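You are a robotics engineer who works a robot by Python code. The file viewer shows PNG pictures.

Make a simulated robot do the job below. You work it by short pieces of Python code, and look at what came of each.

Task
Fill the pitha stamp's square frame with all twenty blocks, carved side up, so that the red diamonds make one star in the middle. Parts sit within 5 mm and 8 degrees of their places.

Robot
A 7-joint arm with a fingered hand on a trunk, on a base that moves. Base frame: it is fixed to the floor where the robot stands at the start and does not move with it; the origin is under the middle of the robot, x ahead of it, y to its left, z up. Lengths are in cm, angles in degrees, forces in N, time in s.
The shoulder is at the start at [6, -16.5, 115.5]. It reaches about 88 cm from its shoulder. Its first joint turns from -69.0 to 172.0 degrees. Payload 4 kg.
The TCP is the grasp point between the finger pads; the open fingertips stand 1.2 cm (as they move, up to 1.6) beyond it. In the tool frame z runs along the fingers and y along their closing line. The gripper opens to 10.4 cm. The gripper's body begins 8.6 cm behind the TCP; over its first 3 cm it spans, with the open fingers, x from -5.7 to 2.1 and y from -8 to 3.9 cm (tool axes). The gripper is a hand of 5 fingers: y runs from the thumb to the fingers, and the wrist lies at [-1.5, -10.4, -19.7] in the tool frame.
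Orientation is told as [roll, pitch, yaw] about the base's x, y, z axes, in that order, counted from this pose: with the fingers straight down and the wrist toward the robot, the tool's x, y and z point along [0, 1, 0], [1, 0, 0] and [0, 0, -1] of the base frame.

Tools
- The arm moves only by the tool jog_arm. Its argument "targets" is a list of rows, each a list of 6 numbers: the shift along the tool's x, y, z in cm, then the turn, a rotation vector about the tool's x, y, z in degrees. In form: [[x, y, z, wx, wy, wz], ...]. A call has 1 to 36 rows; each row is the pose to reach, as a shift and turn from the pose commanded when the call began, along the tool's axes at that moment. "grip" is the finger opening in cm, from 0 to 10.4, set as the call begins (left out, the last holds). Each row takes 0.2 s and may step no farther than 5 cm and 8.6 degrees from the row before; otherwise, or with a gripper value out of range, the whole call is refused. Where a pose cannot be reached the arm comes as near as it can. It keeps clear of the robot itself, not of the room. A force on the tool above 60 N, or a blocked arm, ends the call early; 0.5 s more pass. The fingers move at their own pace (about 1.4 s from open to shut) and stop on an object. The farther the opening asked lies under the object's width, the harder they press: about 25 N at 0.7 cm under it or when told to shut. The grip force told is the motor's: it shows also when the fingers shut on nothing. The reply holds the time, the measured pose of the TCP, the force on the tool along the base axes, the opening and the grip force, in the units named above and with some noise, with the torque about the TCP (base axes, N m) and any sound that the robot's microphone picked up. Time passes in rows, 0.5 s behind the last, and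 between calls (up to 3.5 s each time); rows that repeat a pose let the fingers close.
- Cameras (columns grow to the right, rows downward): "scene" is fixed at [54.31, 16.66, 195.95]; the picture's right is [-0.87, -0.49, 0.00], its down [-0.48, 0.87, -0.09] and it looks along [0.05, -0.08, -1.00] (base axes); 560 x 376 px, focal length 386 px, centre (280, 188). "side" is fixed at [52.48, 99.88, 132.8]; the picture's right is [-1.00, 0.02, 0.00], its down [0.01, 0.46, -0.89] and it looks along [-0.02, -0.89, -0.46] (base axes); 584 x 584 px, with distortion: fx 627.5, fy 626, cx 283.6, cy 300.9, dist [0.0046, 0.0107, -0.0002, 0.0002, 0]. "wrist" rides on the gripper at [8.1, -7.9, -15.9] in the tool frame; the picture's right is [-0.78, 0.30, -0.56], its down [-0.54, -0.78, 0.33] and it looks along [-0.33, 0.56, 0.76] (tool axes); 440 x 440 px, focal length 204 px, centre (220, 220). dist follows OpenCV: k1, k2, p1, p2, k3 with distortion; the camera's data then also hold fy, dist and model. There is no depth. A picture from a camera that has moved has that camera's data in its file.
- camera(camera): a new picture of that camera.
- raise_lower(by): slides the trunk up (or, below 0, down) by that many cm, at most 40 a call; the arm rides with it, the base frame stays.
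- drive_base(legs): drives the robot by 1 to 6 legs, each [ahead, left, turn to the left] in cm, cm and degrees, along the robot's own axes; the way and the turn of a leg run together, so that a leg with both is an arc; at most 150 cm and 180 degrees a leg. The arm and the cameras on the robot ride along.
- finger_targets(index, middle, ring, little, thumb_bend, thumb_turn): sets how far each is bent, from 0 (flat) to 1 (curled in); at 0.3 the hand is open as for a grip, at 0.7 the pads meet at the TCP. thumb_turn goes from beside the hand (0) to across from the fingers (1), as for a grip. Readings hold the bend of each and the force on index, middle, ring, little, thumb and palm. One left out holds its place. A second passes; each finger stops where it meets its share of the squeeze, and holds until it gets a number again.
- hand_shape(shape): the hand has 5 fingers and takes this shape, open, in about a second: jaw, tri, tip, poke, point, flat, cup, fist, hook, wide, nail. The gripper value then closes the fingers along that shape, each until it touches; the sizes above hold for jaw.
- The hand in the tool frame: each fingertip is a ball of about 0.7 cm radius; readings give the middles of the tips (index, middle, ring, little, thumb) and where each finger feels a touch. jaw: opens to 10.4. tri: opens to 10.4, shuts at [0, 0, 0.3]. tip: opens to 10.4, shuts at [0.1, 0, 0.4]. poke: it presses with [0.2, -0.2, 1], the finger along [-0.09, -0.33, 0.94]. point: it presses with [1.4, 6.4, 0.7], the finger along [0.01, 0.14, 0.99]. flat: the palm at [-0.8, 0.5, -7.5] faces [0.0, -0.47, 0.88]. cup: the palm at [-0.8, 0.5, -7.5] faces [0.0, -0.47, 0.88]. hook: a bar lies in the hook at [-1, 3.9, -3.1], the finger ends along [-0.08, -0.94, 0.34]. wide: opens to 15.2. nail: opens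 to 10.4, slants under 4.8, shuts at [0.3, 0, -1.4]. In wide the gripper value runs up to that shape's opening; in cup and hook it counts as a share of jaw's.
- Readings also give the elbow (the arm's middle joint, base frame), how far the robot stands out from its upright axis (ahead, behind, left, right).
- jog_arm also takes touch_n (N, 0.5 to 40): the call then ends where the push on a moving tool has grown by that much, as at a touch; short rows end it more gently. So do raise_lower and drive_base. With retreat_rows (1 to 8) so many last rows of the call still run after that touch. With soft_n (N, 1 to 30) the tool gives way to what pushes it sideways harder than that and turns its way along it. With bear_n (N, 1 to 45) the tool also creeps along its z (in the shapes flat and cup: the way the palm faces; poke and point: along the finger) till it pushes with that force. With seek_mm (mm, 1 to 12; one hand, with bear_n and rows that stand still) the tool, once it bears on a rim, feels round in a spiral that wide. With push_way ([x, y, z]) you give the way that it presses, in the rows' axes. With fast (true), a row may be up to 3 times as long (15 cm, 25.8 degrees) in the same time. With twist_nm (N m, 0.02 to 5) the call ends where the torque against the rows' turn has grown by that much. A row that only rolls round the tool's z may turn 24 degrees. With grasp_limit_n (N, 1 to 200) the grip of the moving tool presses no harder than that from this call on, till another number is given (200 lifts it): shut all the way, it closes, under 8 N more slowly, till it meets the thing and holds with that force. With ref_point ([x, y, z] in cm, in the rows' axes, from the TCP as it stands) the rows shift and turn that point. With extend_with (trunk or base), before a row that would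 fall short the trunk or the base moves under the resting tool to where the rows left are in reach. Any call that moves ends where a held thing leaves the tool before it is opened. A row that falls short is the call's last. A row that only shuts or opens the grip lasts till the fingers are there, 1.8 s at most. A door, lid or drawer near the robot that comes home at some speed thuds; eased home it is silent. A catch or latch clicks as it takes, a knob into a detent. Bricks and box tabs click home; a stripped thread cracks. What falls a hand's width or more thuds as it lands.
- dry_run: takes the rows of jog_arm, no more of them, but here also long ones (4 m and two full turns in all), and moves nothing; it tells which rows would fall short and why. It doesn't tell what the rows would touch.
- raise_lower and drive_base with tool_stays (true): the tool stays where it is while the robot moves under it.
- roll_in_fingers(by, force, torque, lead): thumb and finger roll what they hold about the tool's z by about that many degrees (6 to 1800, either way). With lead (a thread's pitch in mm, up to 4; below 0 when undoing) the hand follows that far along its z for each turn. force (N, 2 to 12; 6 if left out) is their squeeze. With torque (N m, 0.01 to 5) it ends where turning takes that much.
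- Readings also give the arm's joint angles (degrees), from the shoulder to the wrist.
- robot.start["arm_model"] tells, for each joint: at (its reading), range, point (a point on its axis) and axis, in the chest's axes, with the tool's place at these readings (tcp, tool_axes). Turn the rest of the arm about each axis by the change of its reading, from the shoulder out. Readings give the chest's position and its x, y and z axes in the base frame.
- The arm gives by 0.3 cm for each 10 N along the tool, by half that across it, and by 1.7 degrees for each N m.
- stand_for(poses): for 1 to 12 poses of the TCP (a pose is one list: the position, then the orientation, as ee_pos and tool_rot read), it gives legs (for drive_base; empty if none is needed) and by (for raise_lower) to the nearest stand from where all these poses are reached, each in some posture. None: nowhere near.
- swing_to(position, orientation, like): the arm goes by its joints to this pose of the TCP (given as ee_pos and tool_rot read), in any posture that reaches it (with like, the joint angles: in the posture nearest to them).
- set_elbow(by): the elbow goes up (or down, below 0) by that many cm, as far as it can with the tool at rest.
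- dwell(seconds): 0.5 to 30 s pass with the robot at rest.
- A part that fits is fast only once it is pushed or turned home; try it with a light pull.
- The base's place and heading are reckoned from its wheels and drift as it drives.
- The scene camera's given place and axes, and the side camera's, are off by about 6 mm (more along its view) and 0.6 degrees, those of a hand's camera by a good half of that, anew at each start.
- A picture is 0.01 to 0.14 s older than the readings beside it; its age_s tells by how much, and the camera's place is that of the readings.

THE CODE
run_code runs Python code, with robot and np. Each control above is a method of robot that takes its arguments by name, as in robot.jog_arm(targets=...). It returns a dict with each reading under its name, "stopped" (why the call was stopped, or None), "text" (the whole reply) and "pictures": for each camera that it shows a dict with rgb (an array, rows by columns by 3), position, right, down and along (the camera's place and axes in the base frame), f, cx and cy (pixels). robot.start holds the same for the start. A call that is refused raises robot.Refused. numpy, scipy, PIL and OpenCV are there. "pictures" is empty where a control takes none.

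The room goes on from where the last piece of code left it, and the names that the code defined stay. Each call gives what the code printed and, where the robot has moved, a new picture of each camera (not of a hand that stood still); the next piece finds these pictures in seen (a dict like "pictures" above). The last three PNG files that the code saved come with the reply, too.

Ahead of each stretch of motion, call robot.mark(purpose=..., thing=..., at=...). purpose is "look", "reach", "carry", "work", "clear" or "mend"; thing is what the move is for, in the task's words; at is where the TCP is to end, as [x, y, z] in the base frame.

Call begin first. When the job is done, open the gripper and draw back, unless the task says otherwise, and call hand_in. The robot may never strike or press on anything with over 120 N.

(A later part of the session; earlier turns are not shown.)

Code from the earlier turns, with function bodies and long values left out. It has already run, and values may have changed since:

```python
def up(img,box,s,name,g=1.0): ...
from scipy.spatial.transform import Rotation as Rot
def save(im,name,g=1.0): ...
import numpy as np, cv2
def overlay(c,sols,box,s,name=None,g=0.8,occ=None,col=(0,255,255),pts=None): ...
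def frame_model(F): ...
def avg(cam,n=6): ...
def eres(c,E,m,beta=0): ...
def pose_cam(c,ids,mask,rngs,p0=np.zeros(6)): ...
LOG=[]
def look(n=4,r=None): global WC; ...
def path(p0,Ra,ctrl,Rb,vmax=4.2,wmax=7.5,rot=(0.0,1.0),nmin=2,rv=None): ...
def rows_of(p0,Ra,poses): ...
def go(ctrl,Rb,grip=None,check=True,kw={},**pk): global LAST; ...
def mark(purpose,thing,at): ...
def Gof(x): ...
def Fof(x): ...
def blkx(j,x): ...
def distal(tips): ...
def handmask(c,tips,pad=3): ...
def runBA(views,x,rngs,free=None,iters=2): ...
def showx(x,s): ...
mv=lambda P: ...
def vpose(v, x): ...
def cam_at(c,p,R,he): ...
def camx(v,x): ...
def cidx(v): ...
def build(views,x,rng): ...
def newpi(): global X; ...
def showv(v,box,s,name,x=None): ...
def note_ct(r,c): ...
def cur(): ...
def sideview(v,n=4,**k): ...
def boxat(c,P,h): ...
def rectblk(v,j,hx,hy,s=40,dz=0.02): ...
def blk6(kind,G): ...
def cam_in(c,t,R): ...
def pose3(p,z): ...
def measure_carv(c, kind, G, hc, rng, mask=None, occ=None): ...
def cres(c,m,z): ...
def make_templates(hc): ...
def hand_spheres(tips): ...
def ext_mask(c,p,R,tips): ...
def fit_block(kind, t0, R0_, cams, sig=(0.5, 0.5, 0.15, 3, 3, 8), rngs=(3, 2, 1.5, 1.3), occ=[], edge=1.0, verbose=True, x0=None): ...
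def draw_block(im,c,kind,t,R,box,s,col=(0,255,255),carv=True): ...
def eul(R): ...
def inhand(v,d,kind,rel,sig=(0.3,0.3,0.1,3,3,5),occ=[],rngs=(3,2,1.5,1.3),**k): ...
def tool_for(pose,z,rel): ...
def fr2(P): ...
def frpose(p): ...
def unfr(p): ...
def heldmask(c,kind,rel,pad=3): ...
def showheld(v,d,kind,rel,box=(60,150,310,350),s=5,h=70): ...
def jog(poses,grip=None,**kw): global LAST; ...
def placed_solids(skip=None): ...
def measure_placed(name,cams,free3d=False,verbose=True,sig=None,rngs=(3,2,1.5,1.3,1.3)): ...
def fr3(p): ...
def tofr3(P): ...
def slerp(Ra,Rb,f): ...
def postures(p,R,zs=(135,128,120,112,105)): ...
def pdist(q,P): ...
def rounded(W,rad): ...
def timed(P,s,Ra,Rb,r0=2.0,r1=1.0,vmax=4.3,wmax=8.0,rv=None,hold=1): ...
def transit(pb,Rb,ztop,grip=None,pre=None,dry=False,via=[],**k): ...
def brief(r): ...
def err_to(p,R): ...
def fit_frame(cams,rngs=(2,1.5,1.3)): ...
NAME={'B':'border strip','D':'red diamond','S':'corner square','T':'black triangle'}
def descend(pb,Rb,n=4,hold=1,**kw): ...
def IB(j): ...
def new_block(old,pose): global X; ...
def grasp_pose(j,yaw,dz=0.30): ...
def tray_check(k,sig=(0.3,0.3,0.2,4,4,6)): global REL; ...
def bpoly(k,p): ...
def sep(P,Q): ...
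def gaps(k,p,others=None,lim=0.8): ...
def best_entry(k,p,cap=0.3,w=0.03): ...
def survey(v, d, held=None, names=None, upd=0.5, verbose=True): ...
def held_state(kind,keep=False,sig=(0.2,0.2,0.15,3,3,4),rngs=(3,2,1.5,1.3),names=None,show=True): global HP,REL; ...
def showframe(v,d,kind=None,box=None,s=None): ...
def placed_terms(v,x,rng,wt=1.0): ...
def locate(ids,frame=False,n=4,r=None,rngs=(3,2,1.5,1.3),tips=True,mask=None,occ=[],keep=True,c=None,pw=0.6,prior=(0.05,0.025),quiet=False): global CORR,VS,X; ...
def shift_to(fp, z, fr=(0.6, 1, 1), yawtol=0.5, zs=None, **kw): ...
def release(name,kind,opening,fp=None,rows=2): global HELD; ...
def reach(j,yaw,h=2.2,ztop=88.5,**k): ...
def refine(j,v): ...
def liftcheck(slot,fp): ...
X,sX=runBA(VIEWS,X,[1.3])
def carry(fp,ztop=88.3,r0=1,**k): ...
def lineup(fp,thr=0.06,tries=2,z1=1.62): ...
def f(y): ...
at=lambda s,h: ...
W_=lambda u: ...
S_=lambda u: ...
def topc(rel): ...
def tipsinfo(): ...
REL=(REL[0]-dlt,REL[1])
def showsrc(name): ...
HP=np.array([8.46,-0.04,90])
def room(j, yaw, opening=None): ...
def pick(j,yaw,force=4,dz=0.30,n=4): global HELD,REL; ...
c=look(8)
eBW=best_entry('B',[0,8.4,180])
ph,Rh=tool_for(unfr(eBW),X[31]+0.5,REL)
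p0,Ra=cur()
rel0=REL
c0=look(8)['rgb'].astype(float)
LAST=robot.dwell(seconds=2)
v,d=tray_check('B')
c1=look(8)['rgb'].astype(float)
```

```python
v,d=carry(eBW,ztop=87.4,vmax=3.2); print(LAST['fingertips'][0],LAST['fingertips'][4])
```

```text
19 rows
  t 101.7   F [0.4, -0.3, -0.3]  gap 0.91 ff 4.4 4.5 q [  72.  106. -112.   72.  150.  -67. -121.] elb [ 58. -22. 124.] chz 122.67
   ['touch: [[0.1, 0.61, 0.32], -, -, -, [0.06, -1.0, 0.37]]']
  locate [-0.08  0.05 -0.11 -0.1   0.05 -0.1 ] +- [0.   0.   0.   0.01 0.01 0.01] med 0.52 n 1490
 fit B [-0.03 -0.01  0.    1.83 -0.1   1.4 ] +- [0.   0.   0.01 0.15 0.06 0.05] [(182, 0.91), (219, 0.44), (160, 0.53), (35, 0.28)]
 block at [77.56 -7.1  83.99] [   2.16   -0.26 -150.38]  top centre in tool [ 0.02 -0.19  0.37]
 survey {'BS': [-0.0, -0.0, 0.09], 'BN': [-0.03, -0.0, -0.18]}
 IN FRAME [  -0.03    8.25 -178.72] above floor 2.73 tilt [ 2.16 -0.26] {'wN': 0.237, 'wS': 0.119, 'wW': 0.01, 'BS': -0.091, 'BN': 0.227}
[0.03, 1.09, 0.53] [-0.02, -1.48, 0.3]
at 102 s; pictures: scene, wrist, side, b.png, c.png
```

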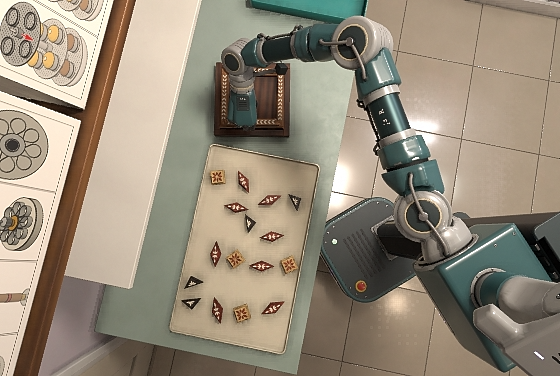

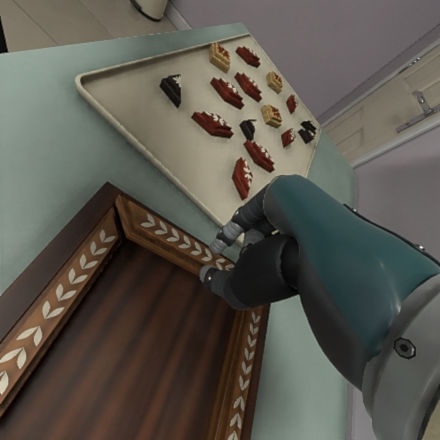

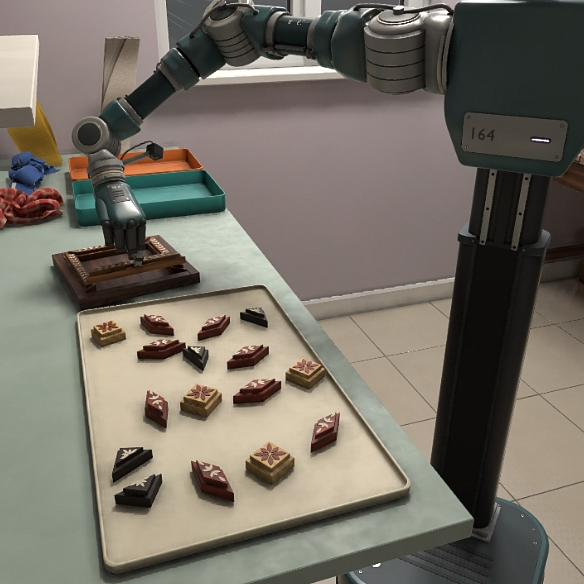

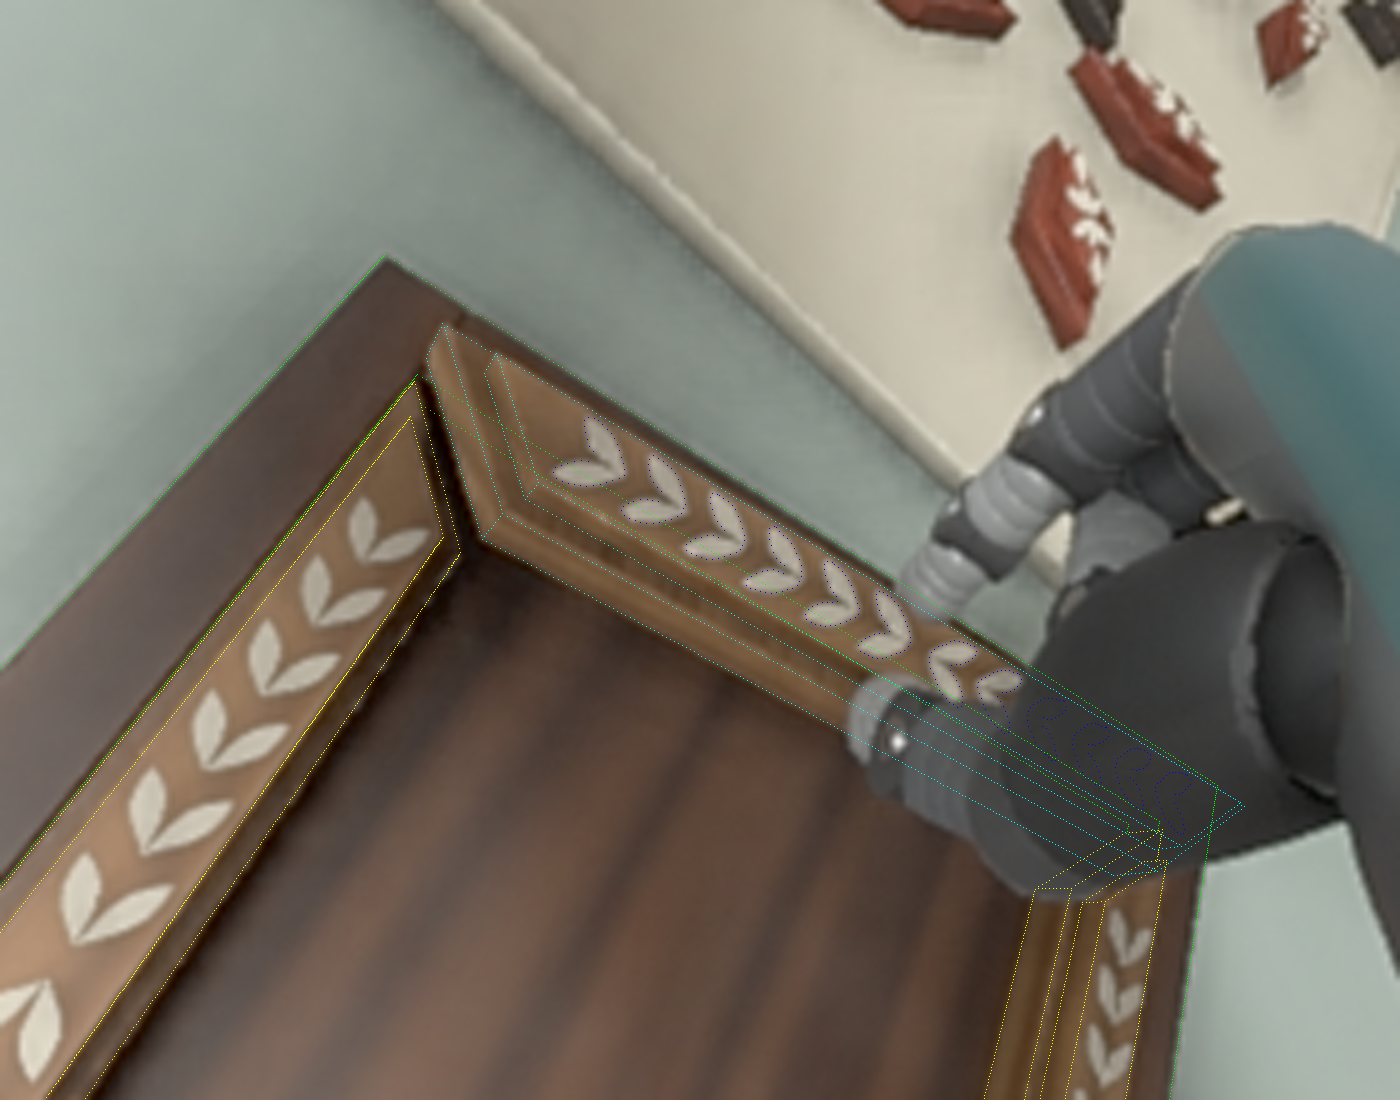

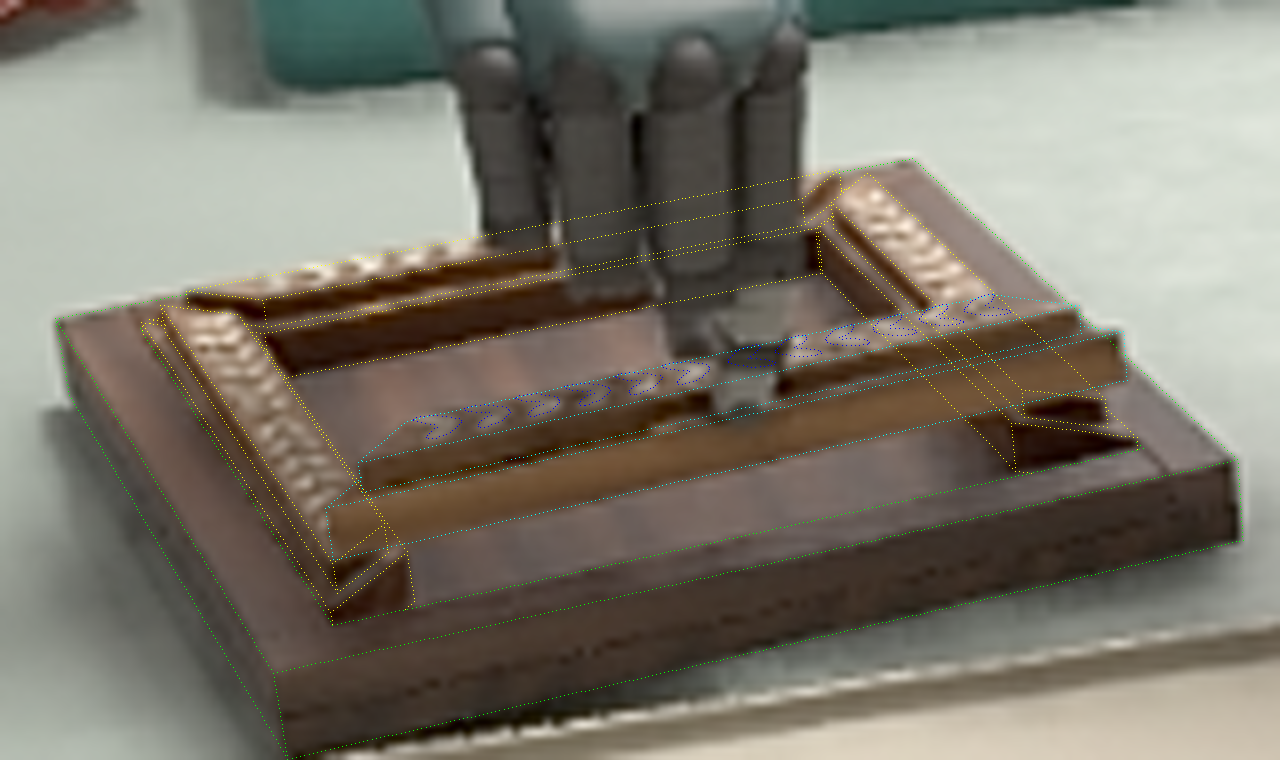

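```python
code='''
def held_state(kind,keep=False,sig=(0.2,0.2,0.15,3,3,4),rngs=(3,2,1.5,1.3),names=None,show=True,ids=[]):
    global REL,HP
    occ=placed_solids(); c=look(4,LAST); v=locate(ids,frame=True,c=c,mask=heldmask(c,kind,REL),tips=False,rngs=rngs,occ=occ,keep=keep)
    d=sideview(v,3); vv=dict(v,mask=handmask(c,c['tips']))
    REL=inhand(vv,d,kind,REL,sig=sig,occ=occ+frame_model(Fof(X))[0][1:],rngs=(3,2,1.5,1.3,1.3))
    survey(v,d,kind,names)
    p,R=vpose(v,X); t=p+R@REL[0]; e=eul(R@REL[1]); HP=frpose(np.r_[t[:2],e[2]])
    print(' IN FRAME',HP,'above floor %.2f'%(t[2]-X[31]),'tilt',e[:2],gaps(kind,HP))
    if show: showframe(v,d,kind)
    return v,d
'''
open('lib33.py','w').write(code); exec(code)
v,d=held_state('B'); v,d=held_state('B'); print([ (j['at'],j['range']) for j in robot.start['arm_model']['joints']] if 'joints' in robot.start['arm_model'] else robot.start['arm_model'])
```

```text
locate [-0.09  0.05 -0.11 -0.02  0.06 -0.05] +- [0.   0.   0.   0.02 0.02 0.01] med 0.32 n 847
 fit B [-0.   -0.   -0.    0.03  0.   -0.  ] +- [0.   0.   0.01 0.15 0.06 0.05] [(183, 1.01), (219, 0.45), (158, 0.53), (34, 0.27)]
 block at [77.55 -7.1  84.  ] [   2.11   -0.23 -150.33]  top centre in tool [ 0.02 -0.18  0.38]
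 survey {'BS': [0.0, -0.0, 0.1], 'BN': [-0.01, 0.01, -0.12]}
 IN FRAME [  -0.04    8.26 -178.67] above floor 2.73 tilt [ 2.11 -0.23] {'wN': 0.244, 'wS': 0.113, 'wW': -0.004, 'BS': -0.09, 'BN': 0.234}
  locate [-0.09  0.05 -0.11 -0.01  0.06 -0.04] +- [0.   0.   0.   0.02 0.02 0.01] med 0.31 n 848
 fit B [ 0.    0.    0.   -0.01 -0.01  0.  ] +- [0.   0.   0.01 0.15 0.06 0.05] [(182, 0.93), (219, 0.44), (159, 0.5), (33, 0.27)]
 block at [77.55 -7.1  84.  ] [   2.1    -0.24 -150.32]  top centre in tool [ 0.02 -0.18  0.37]
 survey {'BS': [0.0, -0.0, 0.06], 'BN': [-0.01, 0.01, -0.05]}
 IN FRAME [  -0.04    8.26 -178.66] above floor 2.73 tilt [ 2.1  -0.24] {'wN': 0.246, 'wS': 0.11, 'wW': -0.006, 'BS': -0.088, 'BN': 0.233}
{'at': [-5.77, 126.66, 7.54, 129.03, 86.95, -42.42, 57.12], 'range': [[-66.0, 170.0], [-23.0, 147.0], [-147.0, 147.0], [2.0, 144.0], [-164.0, 164.0], [-115.0, 115.0], [-172.0, 172.0]], 'point': [[5.84, -9.13, 0.03], [5.84, -16.13, 0.05], [6.44, -24.3, 6.14], [9.85, -43.19, 20.35], [18.74, -38.55, 17.49], [34.78, -26.26, 9.41], [38.1, -26.28, 5.03]], 'axis': [[0.0, -1.0, 0.0032], [-0.9951, 0.0003, 0.0991], [0.0592, -0.8003, 0.5966], [-0.0517, 0.5944, 0.8025], [0.7371, 0.5649, -0.3709], [0.6701, -0.5399, 0.5094], [0.6031, -0.004, -0.7976]], 'slides': [False, False, False, False, False, False, False], 'tcp': [45.26, -24.86, -10.3], 'tool_axes': [[-0.0003, 1.0, -0.0053], [1.0, 0.0003, 0.0017], [0.0017, -0.0053, -1.0]]}
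at 102 s; pictures: b.png, c.png
```

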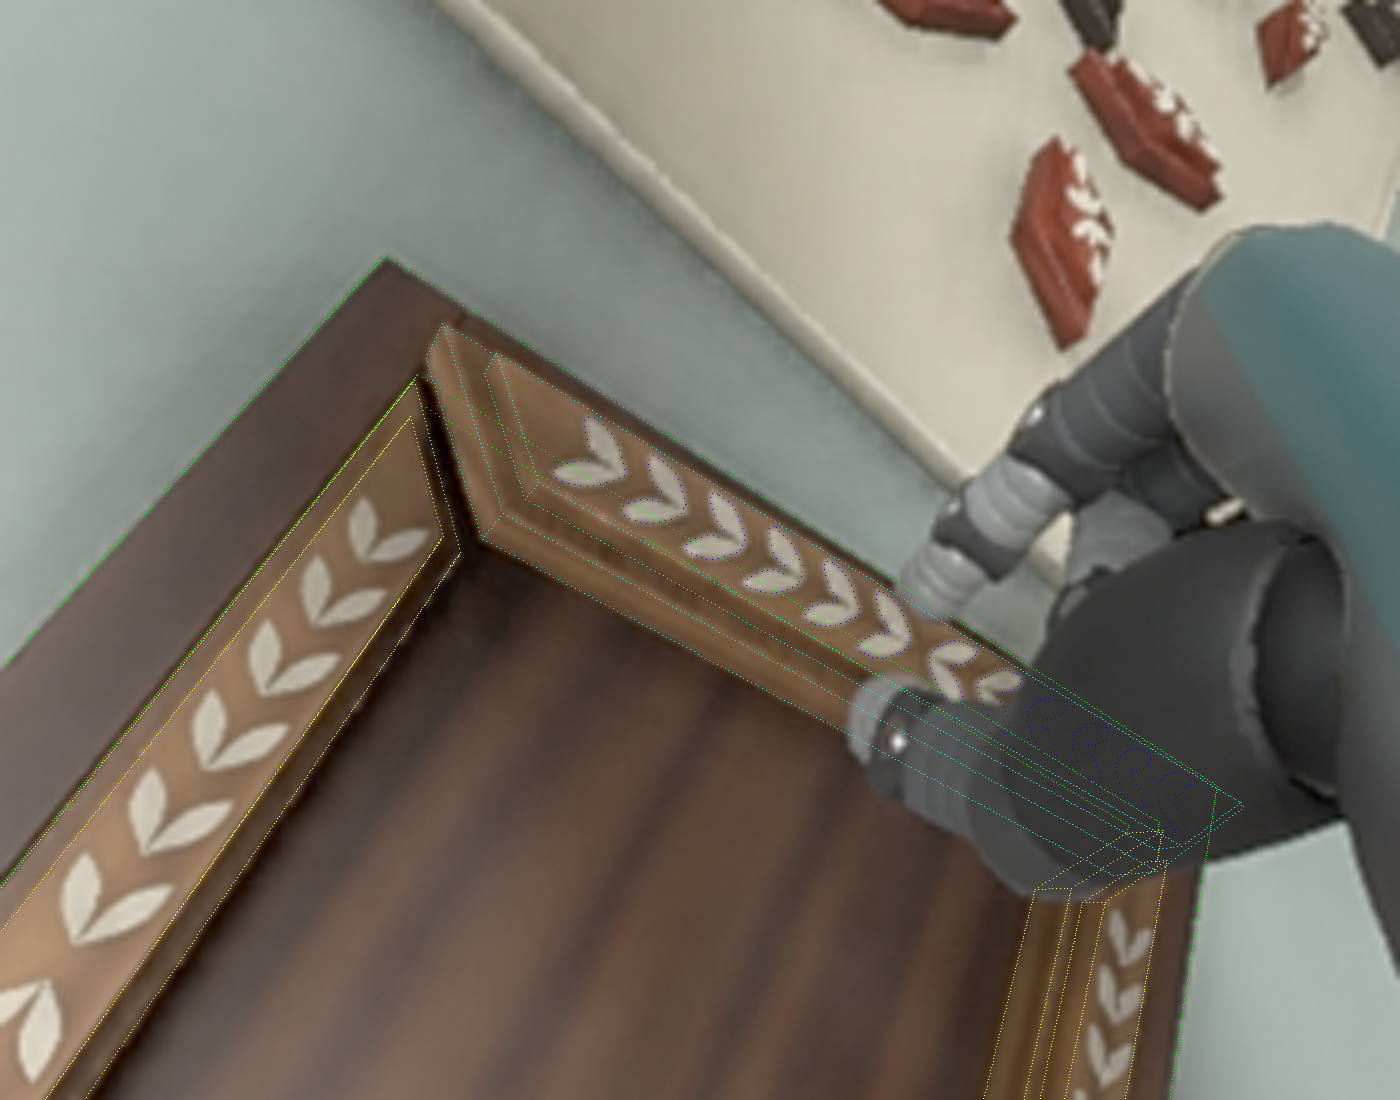

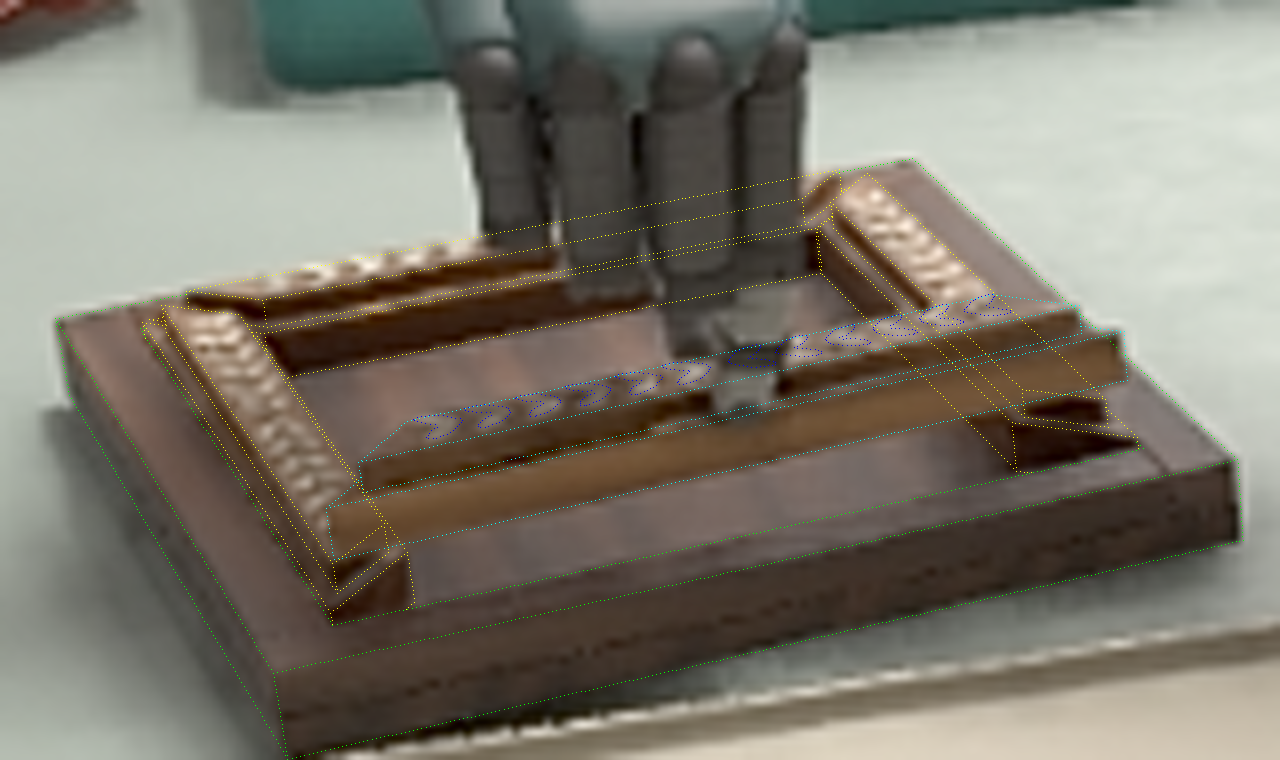

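```python
eBW=best_entry('B',[0,8.4,180]); v,d=lineup(eBW,thr=0.07)
```

```text
4 rows
  t 102.7   F [0.1, 0.6, 0.3]  gap 0.91 ff 4.4 4.5 q [  73.  104. -116.   70.  155.  -67. -124.] elb [ 58. -22. 124.] chz 122.67
   ['touch: [[0.05, 0.61, 0.46], -, -, -, [0.11, -0.99, 0.35]]']
  locate [-0.05  0.01  0.05 -0.03  0.03  0.06] +- [0.   0.   0.   0.02 0.02 0.01] med 0.30 n 888
 fit B [ 0.01  0.   -0.01 -0.25 -0.14  0.02] +- [0.   0.   0.01 0.15 0.06 0.05] [(181, 0.56), (218, 0.44), (156, 0.55), (28, 0.23)]
 block at [77.51 -6.96 82.81] [  -0.16   -0.2  -151.61]  top centre in tool [ 0.02 -0.19  0.38]
 survey {'BS': [-0.0, 0.0, 0.04], 'BN': [-0.01, -0.0, -0.1]}
 IN FRAME [  -0.01    8.4  -179.95] above floor 1.54 tilt [-0.16 -0.2 ] {'wN': 0.187, 'wS': 0.164, 'wW': 0.065, 'BS': 0.199, 'BN': 0.214}
3 rows
  t 103.4   F [-0.1, -1.3, -0.9]  gap 0.91 ff 4.3 4.6 q [  73.  104. -116.   70.  156.  -67. -124.] elb [ 58. -22. 124.] chz 122.67
   ['touch: [[0.07, 0.62, 0.42], -, -, -, [0.03, -1.01, 0.32]]']
  locate [-0.09 -0.08  0.03  0.    0.    0.01] +- [0.   0.   0.   0.02 0.02 0.01] med 0.31 n 880
 fit B [-0.    0.    0.01  0.    0.13 -0.04] +- [0.   0.   0.01 0.15 0.06 0.05] [(181, 0.64), (219, 0.45), (158, 0.51), (28, 0.24)]
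 block at [77.59 -7.06 82.77] [  -0.07   -0.11 -151.62]  top centre in tool [ 0.02 -0.19  0.38]
 survey {'BS': [0.0, 0.0, 0.01], 'BN': [-0.0, 0.0, -0.01]}
 IN FRAME [   0.01    8.28 -179.96] above floor 1.50 tilt [-0.07 -0.11] {'wN': 0.167, 'wS': 0.185, 'wW': 0.188, 'BS': 0.129, 'BN': 0.111}
at 103 s; pictures: scene, wrist, side, b.png, c.png
```

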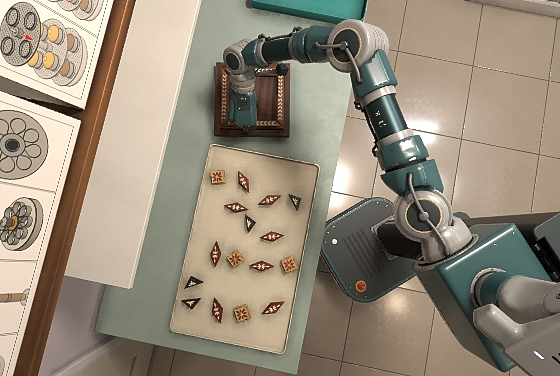

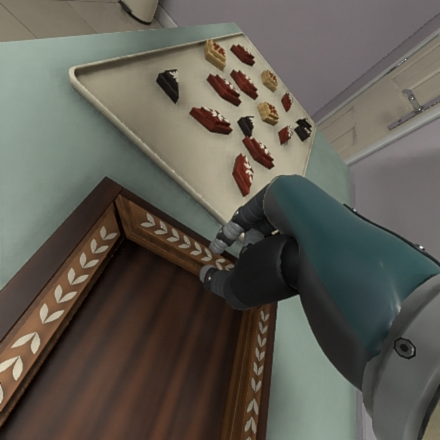

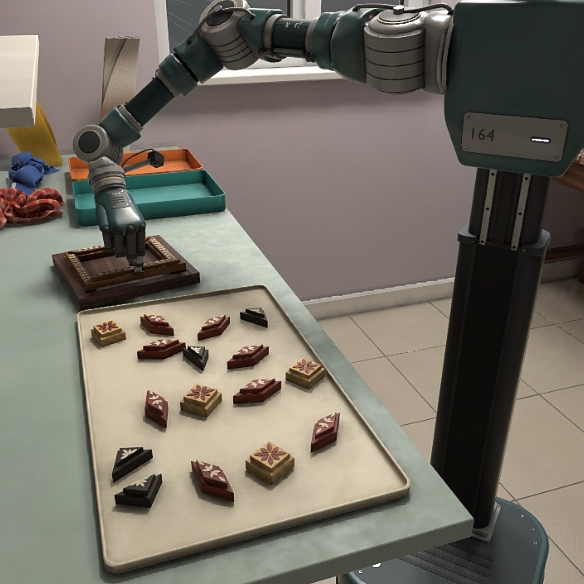

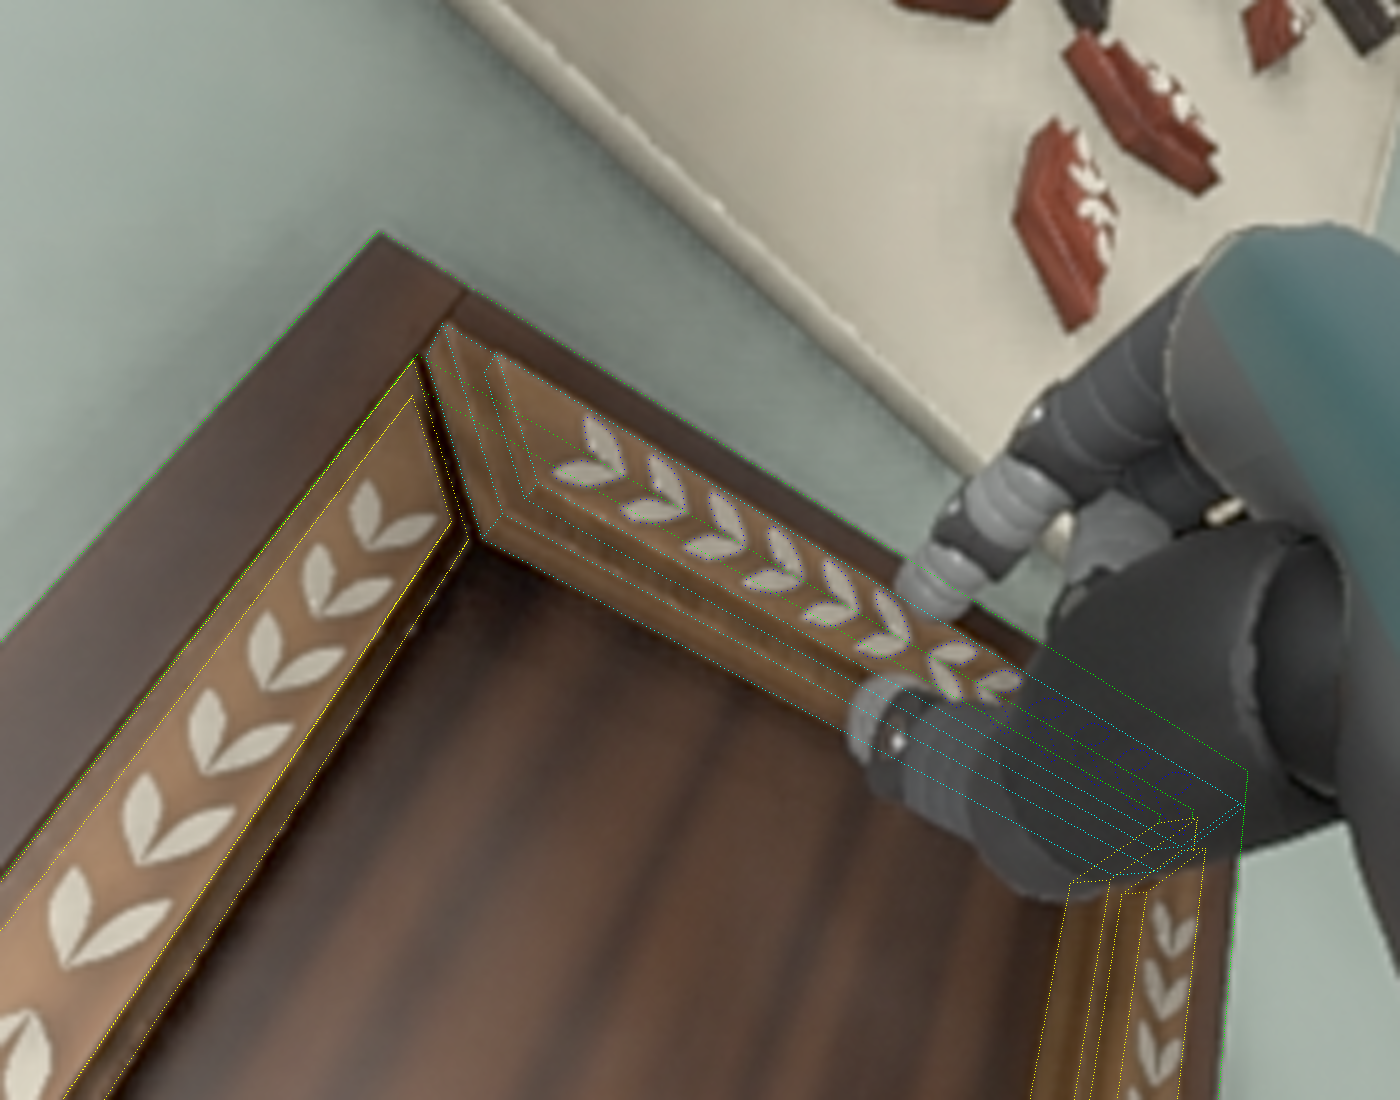

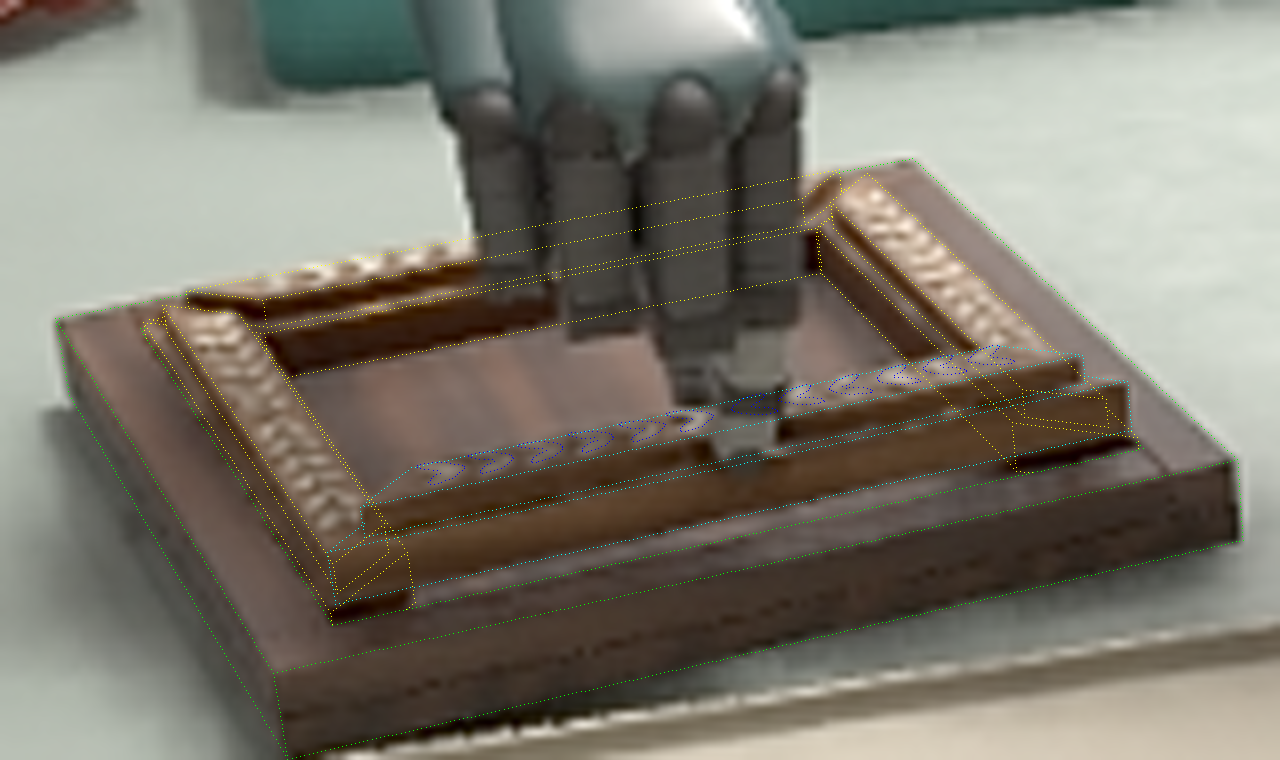

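```python
p0,Ra=cur(); print(robot.dry_run(targets=rows_of(p0,Ra,[(p0-[0,0,z],Ra) for z in (0.5,1,1.5)]))['text'][:200])
shift_to([0,8.33,180],0.5,fr=(0.6,1,1),zs=(0.3,0.7,1),touch_n=3); v,d=held_state('B')
```

```text
every row is in reach
fingertips at the last pose, as now bent (base frame): [[76.9, -6.0, 83.2], [78.5, -7.2, 89.1], [80.1, -6.7, 89.8], [81.1, -6.2, 90.5], [78.2, -8.3, 83.3]]
3 rows
  t 104.4   F [0.6, 0.2, 0.2]  gap 0.91 ff 4.3 4.5 q [  73.  103. -119.   69.  158.  -66. -126.] elb [ 59. -21. 123.] chz 122.67
   ['touch: [[0.07, 0.66, 0.39], -, -, -, [0.0, -1.07, 0.42]]']
  locate [-0.18  0.06  0.09  0.02  0.03  0.07] +- [0.   0.   0.   0.02 0.02 0.01] med 0.30 n 898
 fit B [ 0.    0.01  0.   -0.4  -0.4  -0.25] +- [0.   0.01 0.01 0.21 0.08 0.06] [(164, 0.67), (216, 0.53), (111, 0.49), (31, 0.3)]
 block at [77.51 -7.16 81.65] [  -0.38   -0.49 -151.92]  top centre in tool [ 0.02 -0.2   0.37]
 survey {'BS': [-0.0, 0.0, 0.0], 'BN': [-0.0, -0.0, 0.04]}
 IN FRAME [ -0.11   8.22 179.75] above floor 0.38 tilt [-0.38 -0.49] {'wN': 0.28, 'wS': 0.072, 'wW': 0.208, 'BS': 0.028, 'BN': 0.125}
at 104 s; pictures: scene, wrist, side, b.png, c.png
```

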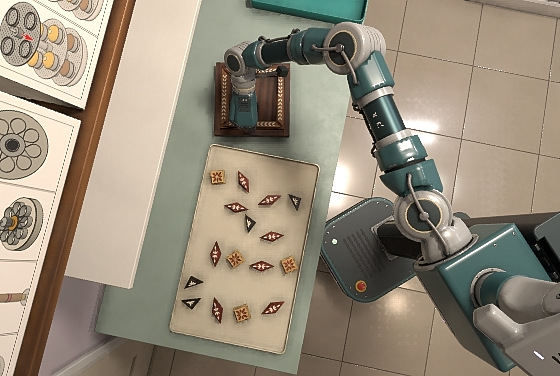

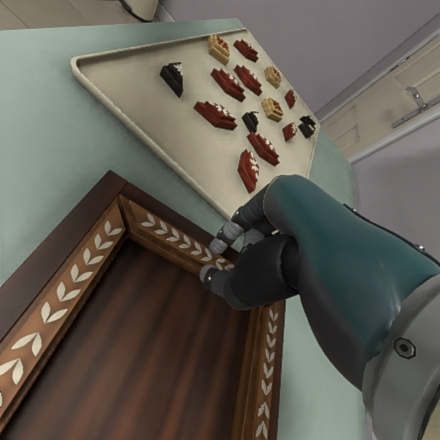

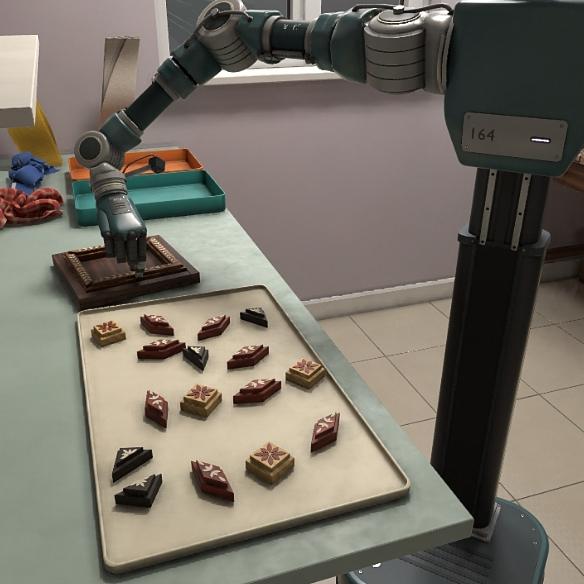

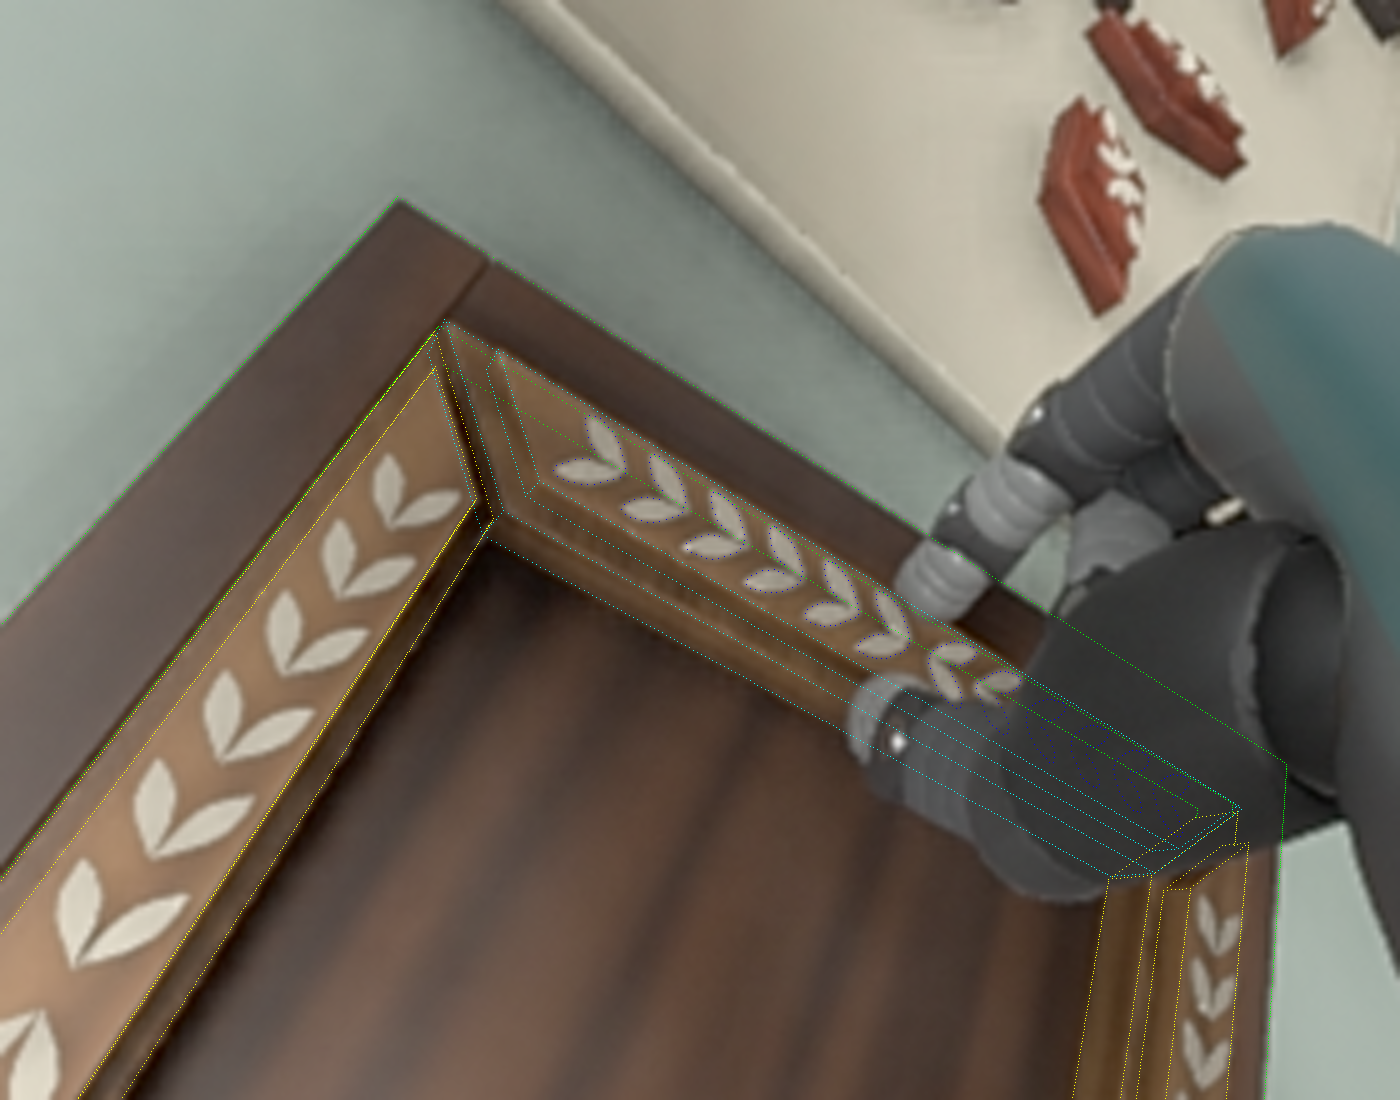

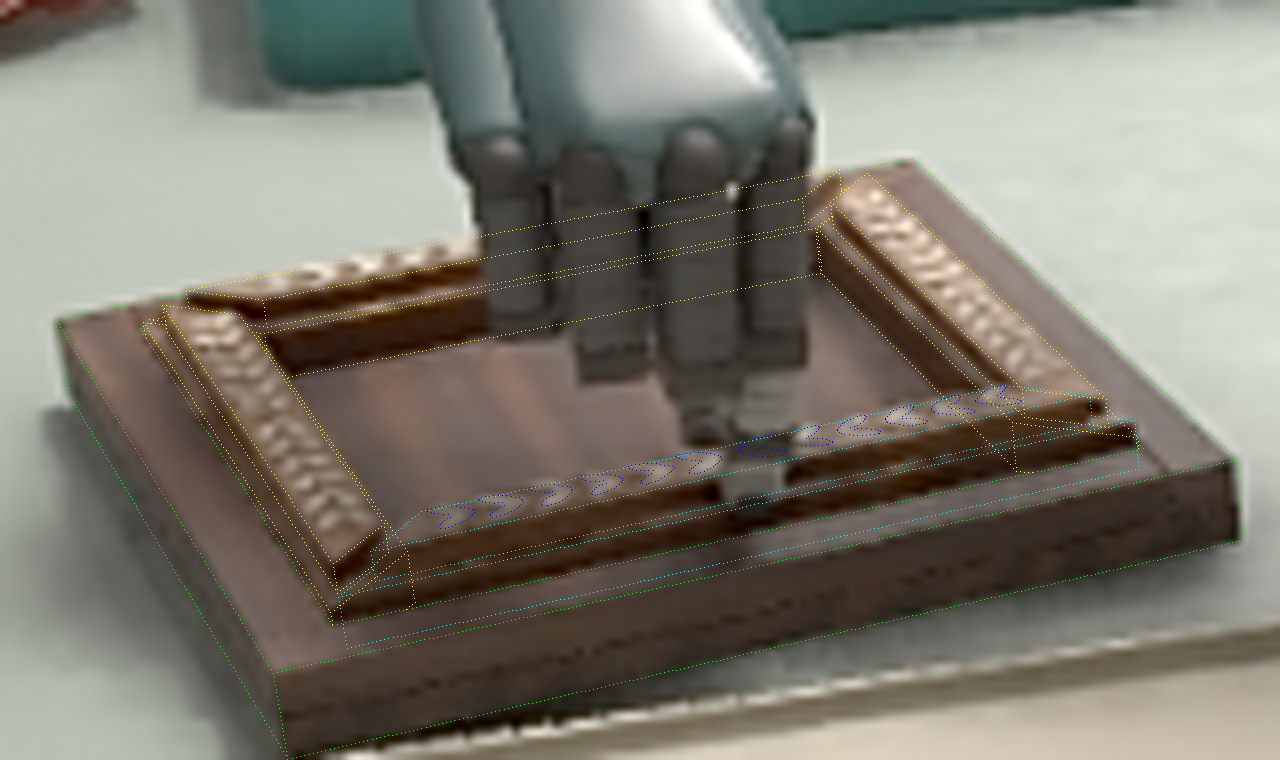

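```python
shift_to([0,8.5,180],0.1,fr=(0.7,1,1),zs=(0.1,0.3,1),yawtol=1); v,d=held_state('B',show=False)
if HP[1]>8.38: v,d=release('BW','B',2.8)
```

```text
3 rows
  t 105.3   F [1.4, -1.7, -0.6]  gap 0.94 ff 3.7 5.2 q [  73.  102. -119.   69.  158.  -66. -126.] elb [ 59. -21. 123.] chz 122.67
   ['touch: [[0.1, 0.68, 0.38], -, -, -, [-0.01, -1.02, 0.46]]']
  locate [-0.03 -0.04 -0.02 -0.    0.04  0.04] +- [0.   0.   0.   0.02 0.02 0.01] med 0.29 n 914
 fit B [-0.01  0.03 -0.    0.37  0.8   0.26] +- [0.   0.   0.01 0.24 0.07 0.05] [(170, 0.67), (231, 0.42), (109, 0.45), (28, 0.39)]
 block at [77.43 -6.95 81.49] [  -0.03    0.35 -151.64]  top centre in tool [ 0.02 -0.23  0.37]
 survey {'BS': [-0.0, 0.0, 0.03], 'BN': [-0.0, -0.0, 0.08]}
 IN FRAME [  -0.08    8.45 -179.98] above floor 0.22 tilt [-0.03  0.35] {'wN': 0.258, 'wS': 0.094, 'wW': 0.019, 'BS': 0.189, 'BN': 0.291}
2 rows
  t 107.2   F [-0.3, 0.3, -0.3] [0.15, -0.32, 0.12] gap 2.5 ff 0.1 0.1 q [  73.  102. -119.   69.  158.  -66. -126.] elb [ 59. -21. 123.] chz 122.67
  locate [-0.02 -0.04 -0.03 -0.07  0.02 -0.01] +- [0.   0.   0.   0.01 0.01 0.01] med 0.48 n 1583
 fit B [-0.01  0.03 -0.   -0.87 -0.18  0.04] +- [0.   0.   0.01 0.23 0.08 0.05] [(221, 0.44), (274, 0.44), (108, 0.35), (25, 0.32)]
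 PLACED BW [ -0.07   8.41 179.95] free fit: z -0.00 tilt [-0.87 -0.18] {'wN': 0.244, 'wS': 0.107, 'wW': 0.05, 'BS': 0.178, 'BN': 0.252}
 survey {'BS': [-0.0, 0.0, -0.04], 'BN': [-0.0, -0.01, 0.07]}
at 107 s; pictures: scene, wrist, side, b.png, c.png
```

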